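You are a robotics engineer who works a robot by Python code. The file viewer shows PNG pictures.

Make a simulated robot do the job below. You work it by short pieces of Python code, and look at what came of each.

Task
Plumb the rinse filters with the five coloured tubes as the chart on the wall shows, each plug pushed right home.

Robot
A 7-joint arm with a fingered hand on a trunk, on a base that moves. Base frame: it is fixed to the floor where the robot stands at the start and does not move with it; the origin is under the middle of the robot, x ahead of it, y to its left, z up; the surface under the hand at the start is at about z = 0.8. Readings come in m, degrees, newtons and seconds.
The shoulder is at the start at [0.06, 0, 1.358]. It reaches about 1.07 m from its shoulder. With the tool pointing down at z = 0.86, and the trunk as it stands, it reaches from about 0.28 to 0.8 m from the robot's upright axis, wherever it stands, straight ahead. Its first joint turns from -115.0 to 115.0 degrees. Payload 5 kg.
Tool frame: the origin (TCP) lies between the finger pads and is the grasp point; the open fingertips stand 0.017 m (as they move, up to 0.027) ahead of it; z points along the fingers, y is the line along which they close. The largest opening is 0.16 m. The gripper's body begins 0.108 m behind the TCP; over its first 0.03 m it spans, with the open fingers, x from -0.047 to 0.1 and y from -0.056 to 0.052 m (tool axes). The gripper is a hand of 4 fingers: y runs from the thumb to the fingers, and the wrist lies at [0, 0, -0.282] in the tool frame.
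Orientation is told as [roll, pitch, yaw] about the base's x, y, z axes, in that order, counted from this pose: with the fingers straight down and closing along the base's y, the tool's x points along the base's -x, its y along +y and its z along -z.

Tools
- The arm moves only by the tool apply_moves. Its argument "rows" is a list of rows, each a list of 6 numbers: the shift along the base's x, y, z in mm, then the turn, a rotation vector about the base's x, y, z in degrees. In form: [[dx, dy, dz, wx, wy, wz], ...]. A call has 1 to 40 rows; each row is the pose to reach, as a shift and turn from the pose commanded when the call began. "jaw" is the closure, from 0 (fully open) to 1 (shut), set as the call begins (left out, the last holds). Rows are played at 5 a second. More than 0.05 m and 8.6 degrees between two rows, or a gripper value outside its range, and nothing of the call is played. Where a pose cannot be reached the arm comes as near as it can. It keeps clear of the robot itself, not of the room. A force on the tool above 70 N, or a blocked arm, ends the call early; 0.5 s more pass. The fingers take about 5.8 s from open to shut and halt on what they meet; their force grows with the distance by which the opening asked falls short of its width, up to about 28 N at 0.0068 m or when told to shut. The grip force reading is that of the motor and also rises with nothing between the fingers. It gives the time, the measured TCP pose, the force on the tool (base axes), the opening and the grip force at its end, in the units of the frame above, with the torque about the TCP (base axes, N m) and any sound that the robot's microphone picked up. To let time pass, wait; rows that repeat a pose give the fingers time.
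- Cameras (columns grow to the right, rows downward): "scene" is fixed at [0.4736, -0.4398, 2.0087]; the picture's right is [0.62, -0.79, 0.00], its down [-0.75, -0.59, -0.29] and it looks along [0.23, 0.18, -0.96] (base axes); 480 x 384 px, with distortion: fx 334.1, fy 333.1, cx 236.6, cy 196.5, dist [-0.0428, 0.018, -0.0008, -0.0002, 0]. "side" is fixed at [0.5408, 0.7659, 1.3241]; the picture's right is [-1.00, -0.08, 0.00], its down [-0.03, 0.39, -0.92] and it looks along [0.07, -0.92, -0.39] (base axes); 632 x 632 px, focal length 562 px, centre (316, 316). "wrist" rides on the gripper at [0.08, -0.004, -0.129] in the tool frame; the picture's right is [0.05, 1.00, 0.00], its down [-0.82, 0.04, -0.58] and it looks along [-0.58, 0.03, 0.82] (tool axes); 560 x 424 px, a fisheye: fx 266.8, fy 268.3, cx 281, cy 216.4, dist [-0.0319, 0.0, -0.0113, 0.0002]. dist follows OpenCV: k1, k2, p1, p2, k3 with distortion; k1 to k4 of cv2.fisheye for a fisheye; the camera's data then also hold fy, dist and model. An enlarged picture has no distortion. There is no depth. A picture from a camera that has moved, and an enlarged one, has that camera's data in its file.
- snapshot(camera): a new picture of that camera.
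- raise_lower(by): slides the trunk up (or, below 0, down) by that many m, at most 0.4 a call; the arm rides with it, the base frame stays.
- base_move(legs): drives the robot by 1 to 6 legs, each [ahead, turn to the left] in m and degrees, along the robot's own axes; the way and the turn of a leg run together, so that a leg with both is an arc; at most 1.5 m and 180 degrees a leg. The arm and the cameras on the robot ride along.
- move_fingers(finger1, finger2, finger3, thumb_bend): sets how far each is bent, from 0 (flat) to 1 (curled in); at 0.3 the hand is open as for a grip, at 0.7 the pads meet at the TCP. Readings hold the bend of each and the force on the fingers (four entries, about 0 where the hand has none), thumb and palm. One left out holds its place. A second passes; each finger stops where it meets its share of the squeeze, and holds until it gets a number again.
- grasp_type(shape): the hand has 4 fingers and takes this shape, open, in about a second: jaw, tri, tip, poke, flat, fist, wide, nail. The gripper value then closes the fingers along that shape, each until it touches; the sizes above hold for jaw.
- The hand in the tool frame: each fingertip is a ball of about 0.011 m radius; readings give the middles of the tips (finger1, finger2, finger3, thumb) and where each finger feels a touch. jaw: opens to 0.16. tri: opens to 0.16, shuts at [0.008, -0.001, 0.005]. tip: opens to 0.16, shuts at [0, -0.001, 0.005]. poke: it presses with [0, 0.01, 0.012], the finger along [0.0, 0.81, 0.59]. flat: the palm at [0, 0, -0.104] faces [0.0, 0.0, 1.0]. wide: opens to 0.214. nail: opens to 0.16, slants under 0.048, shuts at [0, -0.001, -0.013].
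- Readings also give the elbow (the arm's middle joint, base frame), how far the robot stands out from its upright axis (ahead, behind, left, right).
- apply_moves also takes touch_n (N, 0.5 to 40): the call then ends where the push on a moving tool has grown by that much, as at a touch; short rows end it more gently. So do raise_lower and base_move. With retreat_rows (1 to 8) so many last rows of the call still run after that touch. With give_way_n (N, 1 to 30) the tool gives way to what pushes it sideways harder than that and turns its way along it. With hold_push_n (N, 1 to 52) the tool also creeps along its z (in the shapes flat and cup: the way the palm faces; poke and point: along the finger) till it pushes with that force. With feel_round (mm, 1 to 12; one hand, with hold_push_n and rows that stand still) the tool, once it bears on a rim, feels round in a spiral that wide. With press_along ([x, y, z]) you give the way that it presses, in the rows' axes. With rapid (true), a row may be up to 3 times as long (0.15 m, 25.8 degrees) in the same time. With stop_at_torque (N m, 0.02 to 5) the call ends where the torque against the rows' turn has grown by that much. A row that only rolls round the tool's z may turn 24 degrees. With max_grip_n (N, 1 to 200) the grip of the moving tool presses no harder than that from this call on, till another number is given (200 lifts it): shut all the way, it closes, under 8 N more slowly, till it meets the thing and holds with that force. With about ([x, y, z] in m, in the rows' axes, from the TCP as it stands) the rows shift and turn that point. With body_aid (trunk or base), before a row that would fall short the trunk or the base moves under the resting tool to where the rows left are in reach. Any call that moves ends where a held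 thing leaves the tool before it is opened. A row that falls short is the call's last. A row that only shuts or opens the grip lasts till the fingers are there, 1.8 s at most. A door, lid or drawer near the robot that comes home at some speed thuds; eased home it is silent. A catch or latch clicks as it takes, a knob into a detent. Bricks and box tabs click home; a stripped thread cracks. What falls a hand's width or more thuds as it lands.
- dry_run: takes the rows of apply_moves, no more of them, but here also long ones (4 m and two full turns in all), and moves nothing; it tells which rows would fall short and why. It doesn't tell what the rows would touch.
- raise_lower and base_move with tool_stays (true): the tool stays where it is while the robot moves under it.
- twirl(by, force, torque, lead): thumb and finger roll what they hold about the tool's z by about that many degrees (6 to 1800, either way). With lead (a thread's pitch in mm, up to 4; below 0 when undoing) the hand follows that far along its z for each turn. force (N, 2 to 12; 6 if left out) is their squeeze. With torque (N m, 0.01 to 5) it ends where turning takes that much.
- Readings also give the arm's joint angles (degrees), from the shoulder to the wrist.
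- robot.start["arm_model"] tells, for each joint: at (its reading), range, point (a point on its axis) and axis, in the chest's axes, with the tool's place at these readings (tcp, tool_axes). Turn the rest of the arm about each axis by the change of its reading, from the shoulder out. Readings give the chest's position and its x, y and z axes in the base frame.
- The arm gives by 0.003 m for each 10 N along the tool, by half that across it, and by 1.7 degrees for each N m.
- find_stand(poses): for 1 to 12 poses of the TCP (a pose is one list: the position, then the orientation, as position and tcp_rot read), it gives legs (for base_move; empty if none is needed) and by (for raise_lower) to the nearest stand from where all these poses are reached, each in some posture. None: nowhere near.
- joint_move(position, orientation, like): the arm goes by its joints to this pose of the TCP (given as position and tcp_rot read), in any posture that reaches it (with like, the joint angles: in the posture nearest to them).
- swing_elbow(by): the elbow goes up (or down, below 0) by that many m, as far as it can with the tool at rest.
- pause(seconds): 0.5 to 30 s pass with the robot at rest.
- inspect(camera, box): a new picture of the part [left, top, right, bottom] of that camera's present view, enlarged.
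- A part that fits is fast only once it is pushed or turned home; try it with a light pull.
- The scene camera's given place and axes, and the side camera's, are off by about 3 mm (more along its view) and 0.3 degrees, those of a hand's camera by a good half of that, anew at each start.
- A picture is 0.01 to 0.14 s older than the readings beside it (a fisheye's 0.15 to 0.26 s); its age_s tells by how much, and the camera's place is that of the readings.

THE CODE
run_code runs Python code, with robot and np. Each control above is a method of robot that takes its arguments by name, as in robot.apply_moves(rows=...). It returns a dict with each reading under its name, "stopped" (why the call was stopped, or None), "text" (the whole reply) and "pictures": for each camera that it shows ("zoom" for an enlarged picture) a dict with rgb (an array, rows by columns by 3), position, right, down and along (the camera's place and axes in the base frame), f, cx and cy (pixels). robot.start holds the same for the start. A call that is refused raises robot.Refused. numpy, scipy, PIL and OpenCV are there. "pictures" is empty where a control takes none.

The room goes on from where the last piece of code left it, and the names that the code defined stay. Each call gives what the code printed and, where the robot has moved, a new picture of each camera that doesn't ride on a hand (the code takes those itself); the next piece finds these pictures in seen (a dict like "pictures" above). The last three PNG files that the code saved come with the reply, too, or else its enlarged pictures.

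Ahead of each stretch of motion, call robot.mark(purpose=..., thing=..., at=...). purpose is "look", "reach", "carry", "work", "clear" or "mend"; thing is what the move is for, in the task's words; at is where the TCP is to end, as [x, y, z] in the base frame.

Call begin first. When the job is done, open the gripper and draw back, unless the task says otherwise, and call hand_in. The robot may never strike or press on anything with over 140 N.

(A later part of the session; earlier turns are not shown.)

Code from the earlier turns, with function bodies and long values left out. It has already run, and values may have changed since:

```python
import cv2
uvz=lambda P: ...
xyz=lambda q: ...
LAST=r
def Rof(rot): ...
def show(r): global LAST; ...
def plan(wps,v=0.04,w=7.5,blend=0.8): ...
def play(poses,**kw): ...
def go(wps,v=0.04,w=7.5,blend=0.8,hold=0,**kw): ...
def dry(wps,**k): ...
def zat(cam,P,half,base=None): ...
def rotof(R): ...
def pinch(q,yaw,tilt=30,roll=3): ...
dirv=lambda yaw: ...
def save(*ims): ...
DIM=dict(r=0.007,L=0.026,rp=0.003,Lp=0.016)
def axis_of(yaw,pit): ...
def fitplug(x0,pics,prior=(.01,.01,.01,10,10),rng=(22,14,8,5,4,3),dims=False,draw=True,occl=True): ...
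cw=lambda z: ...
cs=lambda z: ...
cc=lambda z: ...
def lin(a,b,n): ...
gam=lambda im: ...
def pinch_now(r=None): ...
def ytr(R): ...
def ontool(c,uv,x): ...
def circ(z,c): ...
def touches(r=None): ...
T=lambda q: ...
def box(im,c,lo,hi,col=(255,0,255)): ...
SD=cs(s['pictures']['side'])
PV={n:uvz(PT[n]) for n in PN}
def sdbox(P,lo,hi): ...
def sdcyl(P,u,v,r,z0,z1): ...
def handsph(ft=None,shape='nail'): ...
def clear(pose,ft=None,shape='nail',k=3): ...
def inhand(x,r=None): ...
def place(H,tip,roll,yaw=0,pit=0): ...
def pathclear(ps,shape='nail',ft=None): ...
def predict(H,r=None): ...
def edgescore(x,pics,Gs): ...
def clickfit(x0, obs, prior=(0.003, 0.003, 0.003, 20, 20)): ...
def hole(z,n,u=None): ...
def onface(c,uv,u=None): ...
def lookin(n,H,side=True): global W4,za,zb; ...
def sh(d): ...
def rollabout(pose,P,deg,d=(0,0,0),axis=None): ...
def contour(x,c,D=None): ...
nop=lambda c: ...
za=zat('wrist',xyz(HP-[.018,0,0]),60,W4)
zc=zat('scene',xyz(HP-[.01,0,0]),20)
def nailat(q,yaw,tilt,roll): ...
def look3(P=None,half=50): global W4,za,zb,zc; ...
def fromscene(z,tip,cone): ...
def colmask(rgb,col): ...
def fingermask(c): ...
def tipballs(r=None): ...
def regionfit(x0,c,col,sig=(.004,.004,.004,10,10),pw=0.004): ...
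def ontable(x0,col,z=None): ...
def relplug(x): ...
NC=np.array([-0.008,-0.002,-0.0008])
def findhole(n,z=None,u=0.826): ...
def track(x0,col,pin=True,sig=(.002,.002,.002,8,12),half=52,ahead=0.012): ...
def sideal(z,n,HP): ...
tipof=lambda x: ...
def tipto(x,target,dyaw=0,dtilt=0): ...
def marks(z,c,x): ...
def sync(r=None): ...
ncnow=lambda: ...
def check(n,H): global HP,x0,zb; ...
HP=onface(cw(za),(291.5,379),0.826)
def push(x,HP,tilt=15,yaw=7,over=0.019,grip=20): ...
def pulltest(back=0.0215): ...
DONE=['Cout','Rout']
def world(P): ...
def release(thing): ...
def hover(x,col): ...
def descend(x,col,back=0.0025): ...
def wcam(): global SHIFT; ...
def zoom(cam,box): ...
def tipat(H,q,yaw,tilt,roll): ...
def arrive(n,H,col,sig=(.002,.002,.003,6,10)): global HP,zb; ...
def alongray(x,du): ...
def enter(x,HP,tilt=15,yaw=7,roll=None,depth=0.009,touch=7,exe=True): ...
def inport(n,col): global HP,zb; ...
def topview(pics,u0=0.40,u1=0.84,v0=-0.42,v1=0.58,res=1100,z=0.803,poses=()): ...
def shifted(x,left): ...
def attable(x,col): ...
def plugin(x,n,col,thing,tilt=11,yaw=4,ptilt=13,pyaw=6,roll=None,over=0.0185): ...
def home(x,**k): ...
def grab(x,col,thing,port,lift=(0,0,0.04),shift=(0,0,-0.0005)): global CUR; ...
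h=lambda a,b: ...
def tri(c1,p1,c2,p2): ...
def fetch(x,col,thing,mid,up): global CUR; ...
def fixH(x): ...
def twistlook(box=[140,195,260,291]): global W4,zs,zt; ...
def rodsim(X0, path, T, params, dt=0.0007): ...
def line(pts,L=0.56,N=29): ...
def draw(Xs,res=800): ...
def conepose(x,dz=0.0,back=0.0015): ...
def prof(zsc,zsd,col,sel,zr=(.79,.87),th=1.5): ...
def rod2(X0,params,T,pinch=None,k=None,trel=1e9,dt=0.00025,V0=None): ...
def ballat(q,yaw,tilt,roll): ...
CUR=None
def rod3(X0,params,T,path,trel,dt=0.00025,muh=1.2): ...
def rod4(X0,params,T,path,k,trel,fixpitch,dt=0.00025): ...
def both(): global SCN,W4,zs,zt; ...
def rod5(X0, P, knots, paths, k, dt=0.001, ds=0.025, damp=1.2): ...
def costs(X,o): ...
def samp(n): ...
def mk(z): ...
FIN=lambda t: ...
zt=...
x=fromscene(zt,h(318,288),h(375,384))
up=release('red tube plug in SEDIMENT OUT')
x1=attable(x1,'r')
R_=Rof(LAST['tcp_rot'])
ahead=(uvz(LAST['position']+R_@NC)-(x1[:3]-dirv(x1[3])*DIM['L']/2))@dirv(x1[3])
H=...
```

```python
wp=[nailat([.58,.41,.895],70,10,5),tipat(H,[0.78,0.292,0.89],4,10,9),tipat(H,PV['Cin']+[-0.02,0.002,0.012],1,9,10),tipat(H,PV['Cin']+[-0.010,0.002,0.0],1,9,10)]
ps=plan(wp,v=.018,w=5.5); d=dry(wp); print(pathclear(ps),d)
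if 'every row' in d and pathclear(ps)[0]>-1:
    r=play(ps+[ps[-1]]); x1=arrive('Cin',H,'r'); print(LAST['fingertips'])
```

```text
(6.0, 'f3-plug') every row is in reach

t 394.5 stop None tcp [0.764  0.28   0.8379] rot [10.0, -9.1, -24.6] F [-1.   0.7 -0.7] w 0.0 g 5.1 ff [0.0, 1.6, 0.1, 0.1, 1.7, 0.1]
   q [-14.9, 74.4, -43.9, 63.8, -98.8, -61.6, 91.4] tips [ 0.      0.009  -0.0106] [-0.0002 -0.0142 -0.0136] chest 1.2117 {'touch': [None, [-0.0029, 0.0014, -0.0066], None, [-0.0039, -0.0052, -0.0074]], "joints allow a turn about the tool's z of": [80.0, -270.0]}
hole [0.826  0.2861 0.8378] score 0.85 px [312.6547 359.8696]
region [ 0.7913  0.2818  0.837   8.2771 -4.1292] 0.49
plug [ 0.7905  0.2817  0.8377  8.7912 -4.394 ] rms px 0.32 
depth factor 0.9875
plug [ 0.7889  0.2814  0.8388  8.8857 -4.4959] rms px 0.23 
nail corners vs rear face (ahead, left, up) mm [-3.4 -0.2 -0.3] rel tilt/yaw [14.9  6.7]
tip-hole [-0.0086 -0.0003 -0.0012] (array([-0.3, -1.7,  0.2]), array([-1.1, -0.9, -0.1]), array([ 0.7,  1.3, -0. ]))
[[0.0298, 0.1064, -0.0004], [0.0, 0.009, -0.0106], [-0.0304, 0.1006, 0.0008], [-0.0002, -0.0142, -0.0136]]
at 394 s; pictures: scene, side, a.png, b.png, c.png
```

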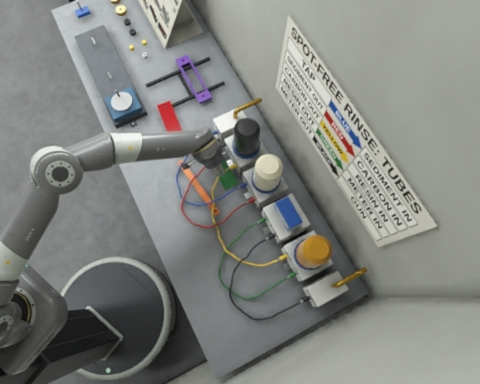

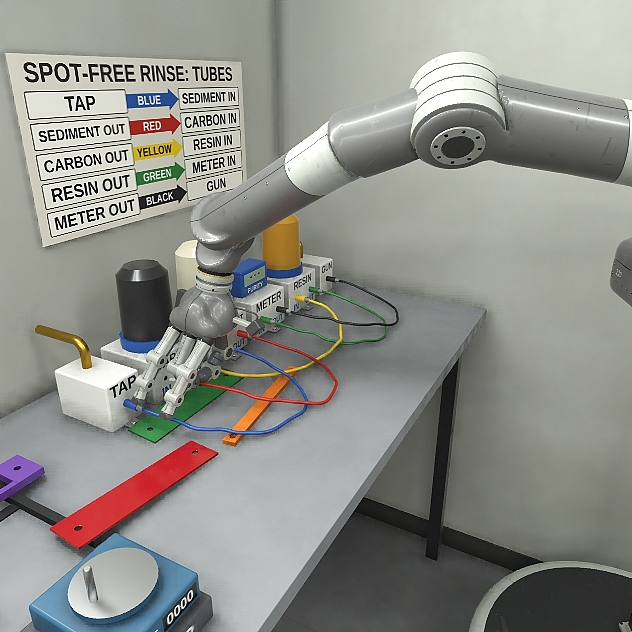

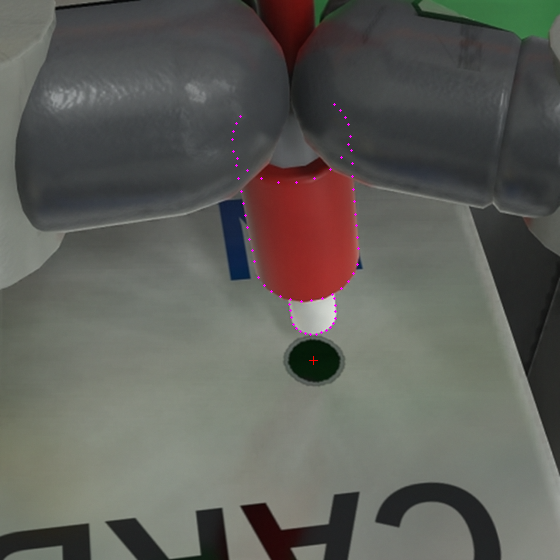

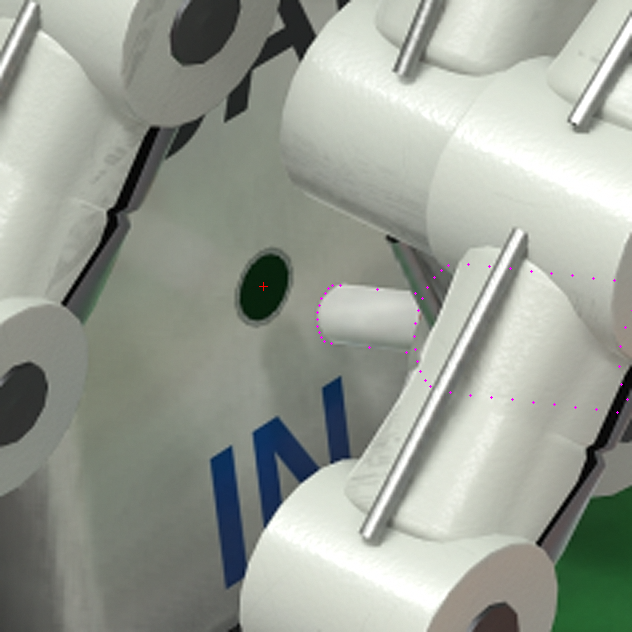

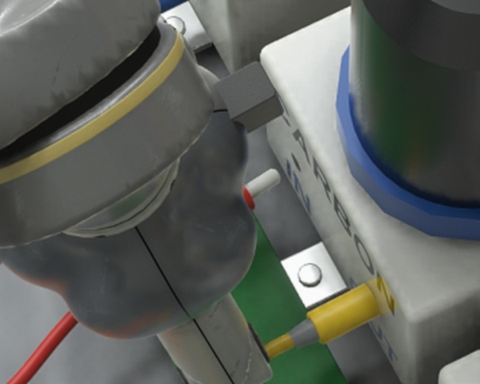

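```python
def home(x,**k):
    r=push(x,HP,**k); F=-uvz(r['wrist_force'])[0]
    if r.get('heard'):
        im=pulltest(F/2300+0.006); DONE.append(CUR); return im
    look3(HP-[.02,0,0],52); save(za,zat('side',xyz(HP),18),zc); return None
x2,im=plugin(x1,'Cin','r','red tube plug into CARBON IN',tilt=13,yaw=4,ptilt=16,pyaw=7,roll=10.5,over=0.0185)
if im is not None: look3(HP-[.016,0,0],52); save(za,im,zc)
print(DONE)
```

```text
(4.3, 'f3-plug') [('f3-block', 1.3), ('fin-can', 5.7), ('f3-plug', 6.1)]
t 396.6 stop None tcp [0.7804 0.2869 0.8358] rot [11.1, -12.5, -22.9] F [-4.3 -1.1 -0.7] w 0.0 g 10.8 ff [0.0, 2.8, 0.1, 0.0, 7.6, 0.0]
   q [-14.5, 75.1, -43.5, 62.8, -97.4, -58.3, 86.9] tips [ 0.      0.009  -0.0106] [-0.0002 -0.0142 -0.0136] chest 1.2117 {'touch': [None, [-0.0026, 0.0017, -0.0071], None, [-0.0049, -0.0047, -0.0042]], "joints allow a turn about the tool's z of": [80.0, -260.0]}
[None, array([0.7814, 0.2873, 0.8435]), None, array([0.7846, 0.2816, 0.84  ])]
hole [0.826  0.2865 0.8386] score 0.34 px [282.1228 349.7415]
from grip and hole [ 0.803   0.286   0.8388  1.2142 -0.5945]
plug [ 0.804   0.2859  0.8388  1.4801 -0.4566] rms px 0.29 
nail corners vs rear face (ahead, left, up) mm [-2.4  0.8 -0.5] rel tilt/yaw [12.7 -2.3]
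tip-hole [0.0069 0.0001 0.    ]
rear off [-0.001   0.0003] to go 0.00913466607654323 [('f3-plug', 3.5), ('f3-block', 5.1), ('th-plug', 9.1)]
t 399.7 stop None tcp [0.7933 0.2907 0.8329] rot [11.0, -15.1, -19.9] F [-40.2  -3.   -0.2] w 0.0 g 4.6 ff [0.0, 12.0, 0.1, 0.0, 37.7, 0.0]
   q [-13.2, 76.5, -43.1, 60.5, -96.5, -56.5, 82.4] tips [-0.0005  0.0091 -0.0115] [-0.0002 -0.0142 -0.0136] chest 1.2105 {'touch': [None, [0.0001, 0.0015, -0.0086], None, [-0.0053, -0.0052, -0.0041]], "joints allow a turn about the tool's z of": [80.0, -260.0], 'heard': 'snap'}
[None, array([0.791 , 0.2903, 0.8413]), None, array([0.7981, 0.2851, 0.8372])]
t 401.3 stop None tcp [0.789  0.2887 0.8355] rot [11.1, -16.0, -20.5] F [ 7.9 -0.5 -2.2] w 0.0 g 13.7 ff [0.1, 3.1, 0.0, 0.1, 5.9, 0.0]
   q [-14.9, 74.5, -43.1, 65.0, -95.5, -54.1, 79.5] tips [ 0.0007  0.0079 -0.0108] [ 0.0006 -0.0155 -0.0139] chest 1.2111 {'touch': [None, [-0.0052, 0.0011, -0.0034], None, [-0.0064, -0.0062, -0.0027]], "joints allow a turn about the tool's z of": [90.0, -250.0]}
['Cout', 'Rout', 'Rin', 'Min', 'tap', 'Sin', 'gun', 'Mout', 'Sout', 'Cin']
at 401 s; pictures: scene, side, a.png, b.png, c.png
```

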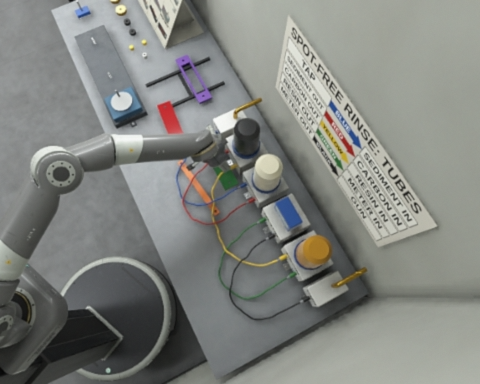

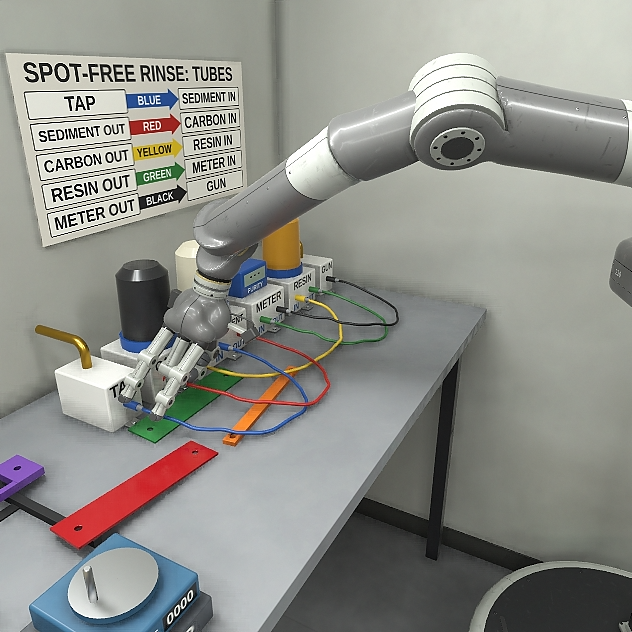

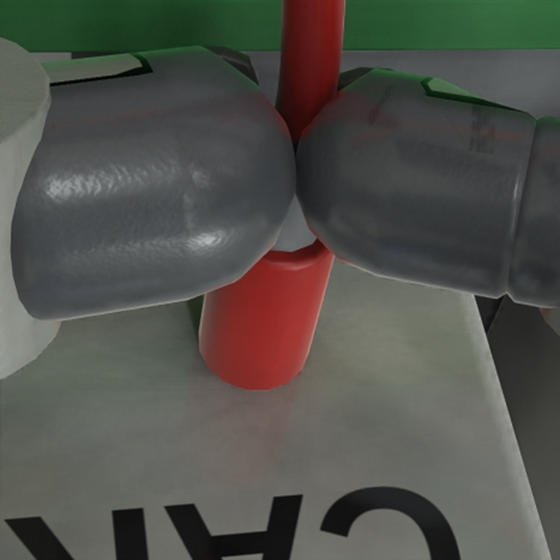

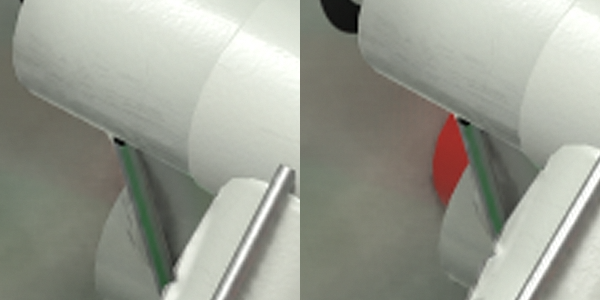

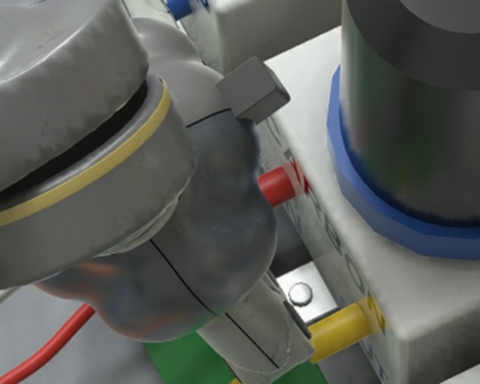

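```python
up=release('red tube plug in CARBON IN'); CUR=None; up=(up[0]+xyz([0,0.004,0]),up[1])
E=nailat([0.52,0.18,1.10],7,5,2); robot.mark(purpose='clear',thing='hand, away from the plumbed tubes',at=E[0].tolist())
wp=[up,nailat([0.74,0.28,0.93],7,14,9),E]; ps=plan(wp,v=.028,w=5); d=dry(wp); print(pathclear(ps),d)
if 'every row' in d:
    r=play(ps[:5]); r=play(ps[5:],jaw=0.45)
ims=[];ims2=[]
for n in ['tap','Cin','Cout','Sin','Sout','Min','Mout','Rin','Rout','gun']:
    P=xyz(PV[n]-[0.014,0,0]); dist=np.linalg.norm(P-SD['position'])
    a=cv2.resize(zat('side',P,int(22/dist))['rgb'],(340,340),interpolation=cv2.INTER_AREA); cv2.putText(a,n,(5,22),0,.7,(255,255,0),2); ims.append(a)
    b=cv2.resize(zat('scene',P,9)['rgb'],(340,272),interpolation=cv2.INTER_AREA); cv2.putText(b,n,(5,22),0,.7,(255,255,0),2); ims2.append(b)
save(np.vstack([np.hstack(ims[:5]),np.hstack(ims[5:])]),np.vstack([np.hstack(ims2[:5]),np.hstack(ims2[5:])]),zoom('side',[0,40,420,460]))
```

```text
t 403.4 stop None tcp [0.7894 0.289  0.8356] rot [11.1, -16.0, -20.5] F [-0.5  0.1 -0.6] w 0.0193 g 0.1 ff [0.1, 0.0, 0.0, 0.0, 0.0, 0.0]
   q [-14.8, 74.7, -43.1, 64.6, -95.6, -54.3, 79.8] tips [ 0.0004  0.0197 -0.012 ] [-0.0002 -0.0219 -0.0139] chest 1.2119 {'mean force': [-0.07, -0.31, -0.34], "joints allow a turn about the tool's z of": [90.0, -270.0]}
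(3.0, 'th-plug') every row is in reach

t 404.9 stop None tcp [0.7345 0.2818 0.9196] rot [9.5, -14.2, -19.4] F [ 1.  -0.2 -0.1] w 0.0192 g 0.0 ff [0.0, 0.0, 0.0, 0.0, 0.0, 0.1]
   q [-22.3, 62.2, -46.7, 80.0, -98.8, -57.1, 78.6] tips [ 0.0004  0.0197 -0.012 ] [-0.0002 -0.0219 -0.0139] chest 1.2118 {"joints allow a turn about the tool's z of": [90.0, -280.0]}
t 407.7 stop None tcp [0.5084 0.1836 1.0968] rot [1.9, -5.0, -17.3] F [-0.1  0.5  0.4] w 0.088 g 0.1 ff [0.1, 0.1, 0.1, 0.0, 0.0, 0.0]
   q [-55.7, 30.4, -75.3, 115.4, -123.7, -66.6, 87.7] tips [0.0003 0.0537 0.007 ] [ 0.0004 -0.0569  0.0042] chest 1.2119 {"joints allow a turn about the tool's z of": [90.0, -280.0]}
at 408 s; pictures: scene, side, a.png, b.png, c.png
```

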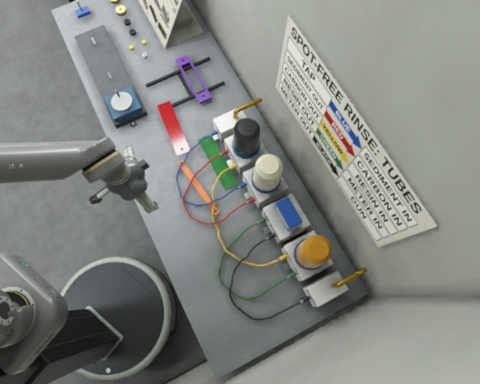

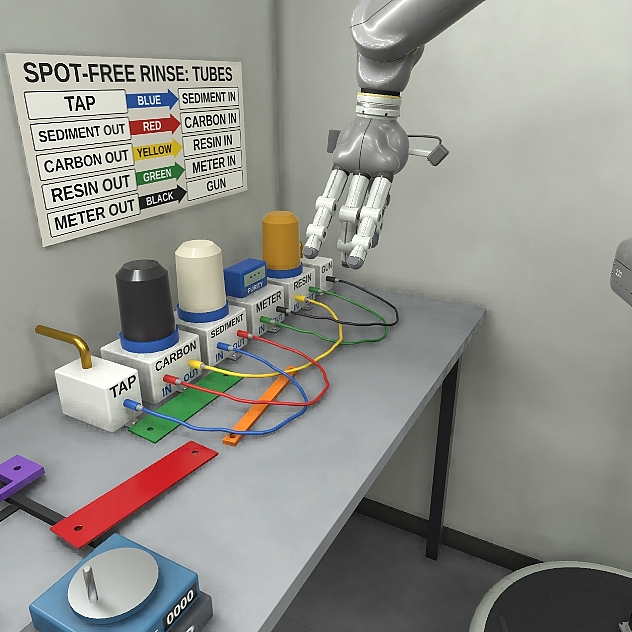

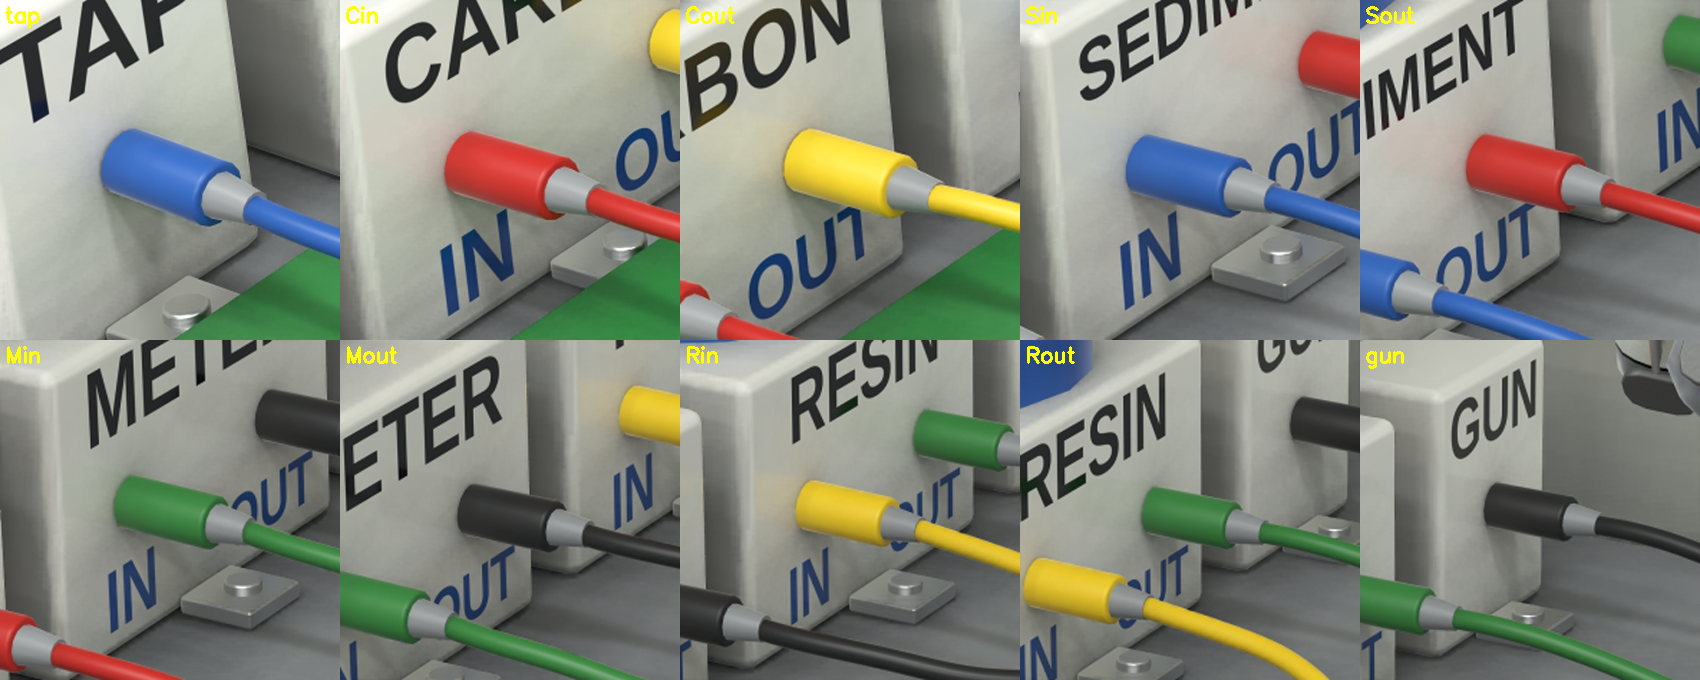

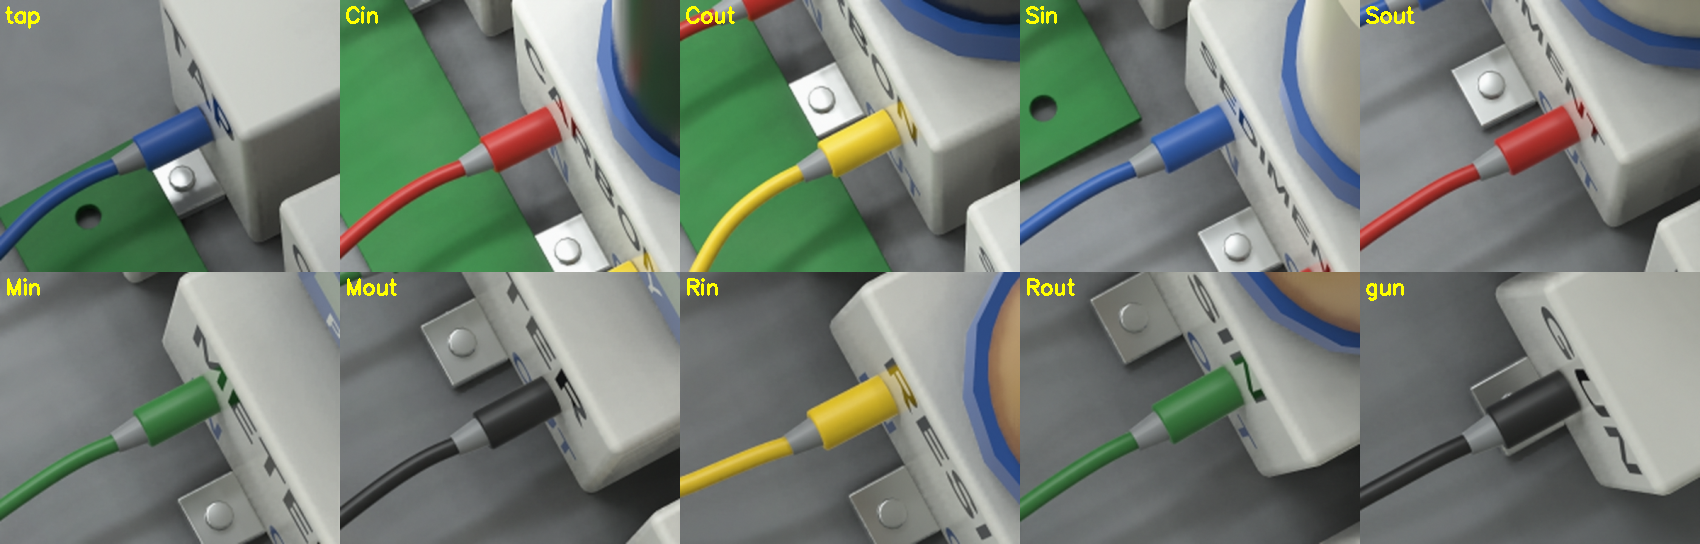

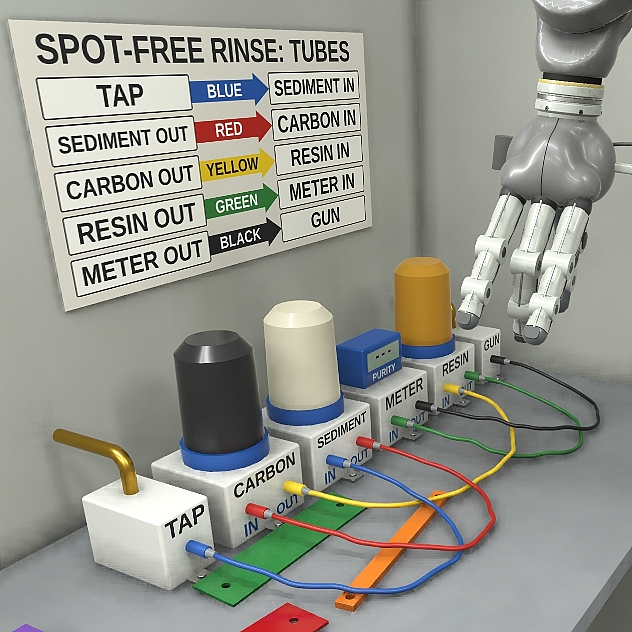

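```python
import io,contextlib
for n in ['tap','Cin','Cout','Sin','Sout','Min','Mout','Rin','Rout','gun']:
    x0=np.r_[PV[n]-[DIM['L']/2,0,0],0,0]; z=zat('side',xyz(x0[:3]),20)
    with contextlib.redirect_stdout(io.StringIO()): xf,_=fitplug(x0,[nop(cs(z))],prior=(.003,.00005,.001,.1,2),rng=(10,6,4,3),occl=False)
    print(n,'gap mm %.1f'%((x0[0]-xf[0])*1e3))
s1=robot.snapshot(camera='scene')['pictures']['scene']['rgb']; s0=robot.start['pictures']['scene']['rgb']
d1=robot.snapshot(camera='side')['pictures']['side']['rgb']; d0=robot.start['pictures']['side']['rgb']
save(cv2.resize(np.hstack([s0,s1]),None,fx=2,fy=2),np.hstack([d0,d1,cv2.addWeighted(d0,.5,d1,.5,0)]))
```

```text
tap gap mm 0.2
Cin gap mm -0.1
Cout gap mm 0.3
Sin gap mm -0.2
Sout gap mm 0.0
Min gap mm 0.0
Mout gap mm 0.1
Rin gap mm -0.2
Rout gap mm 0.2
gun gap mm -0.2
at 408 s; pictures: a.png, b.png
```

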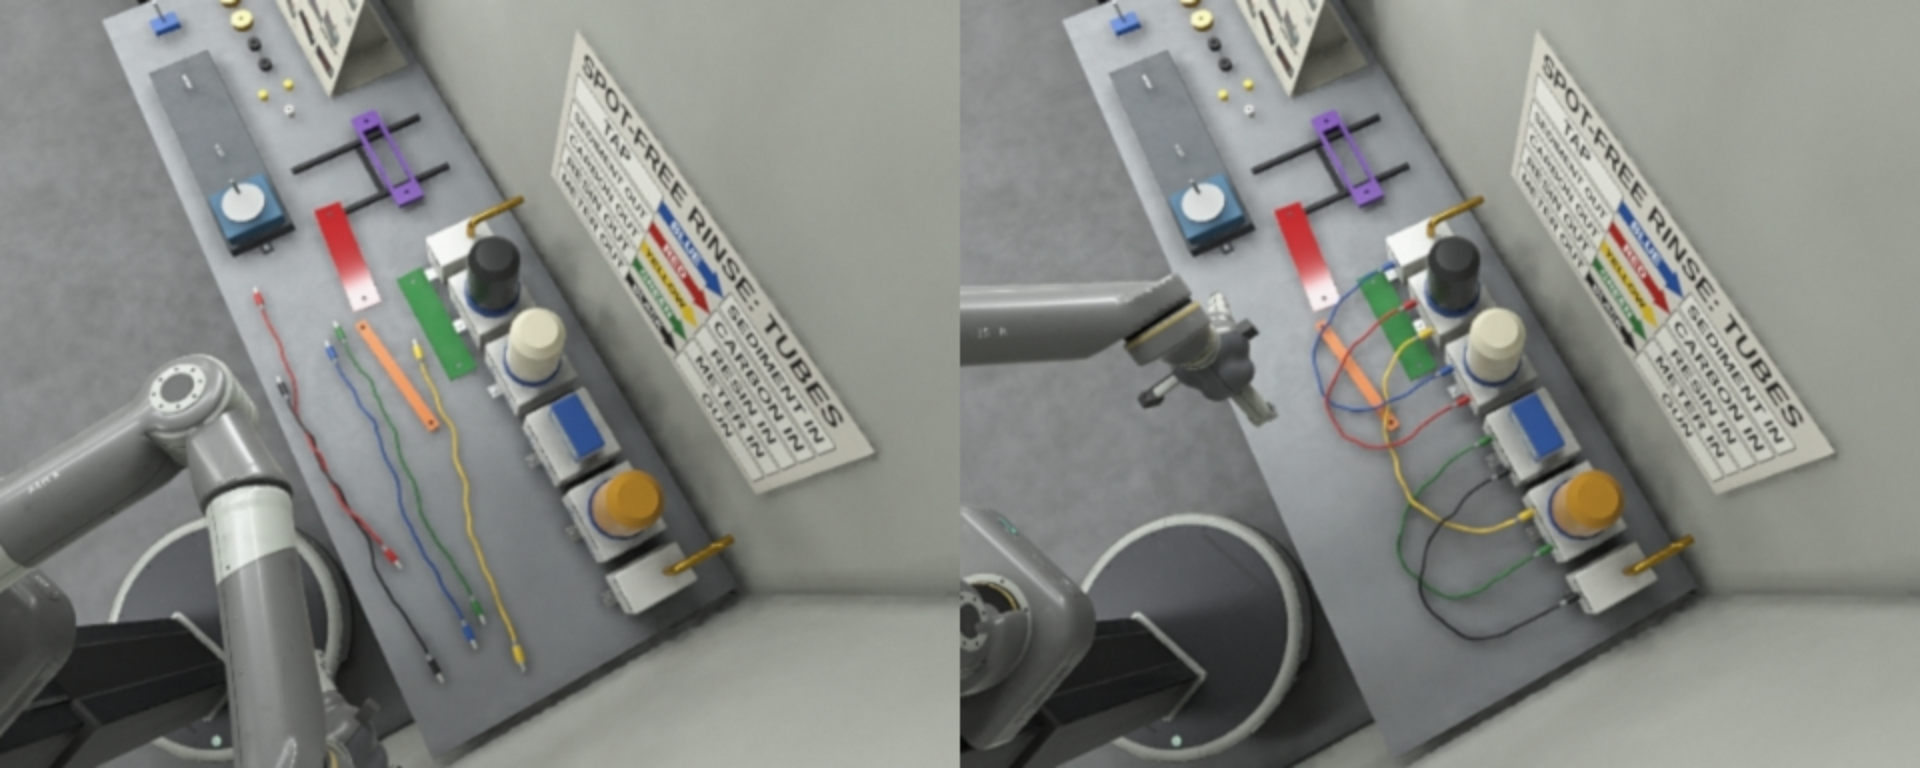

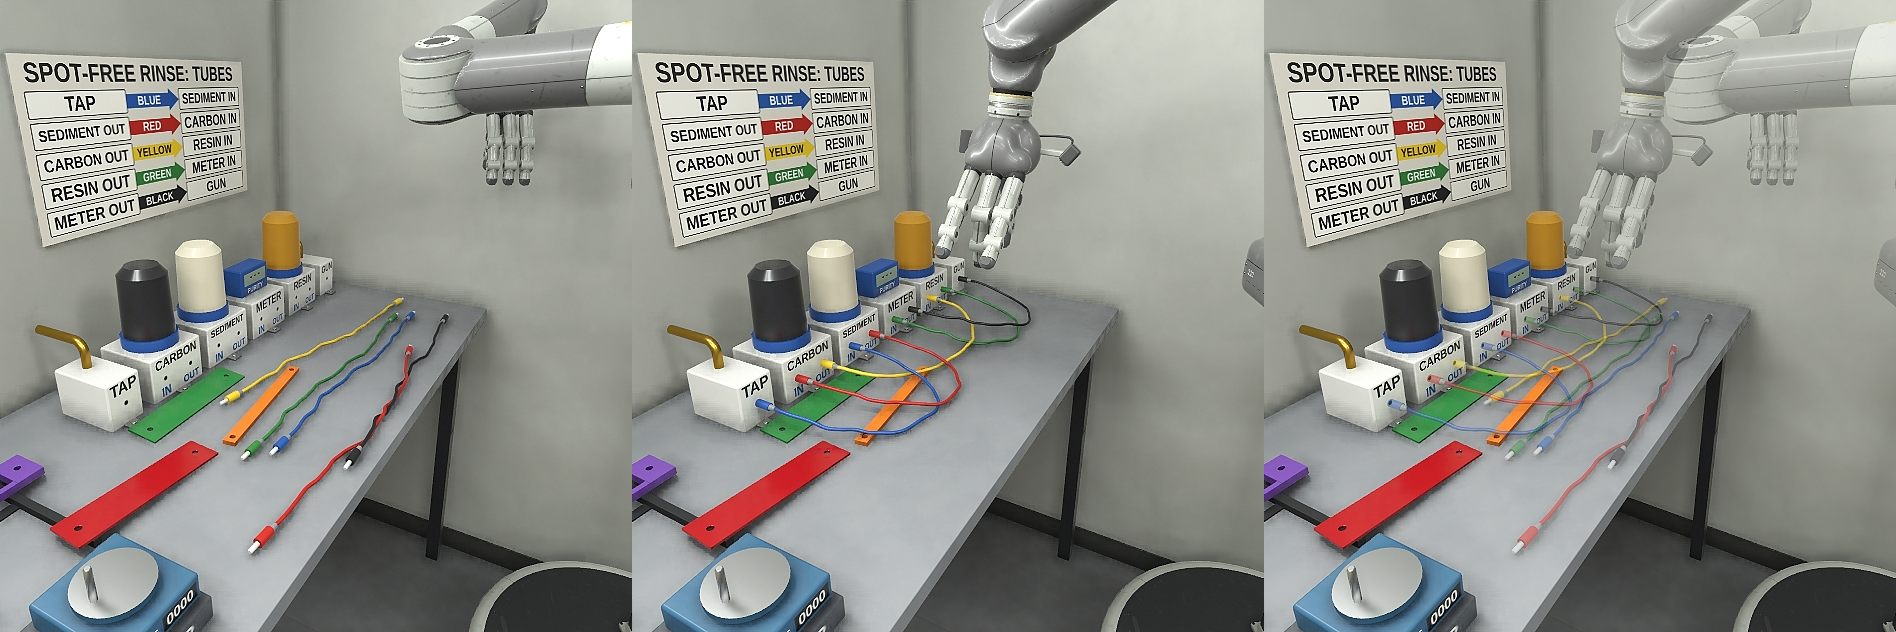

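Request:
hand_in()

```text
Handed in.
```

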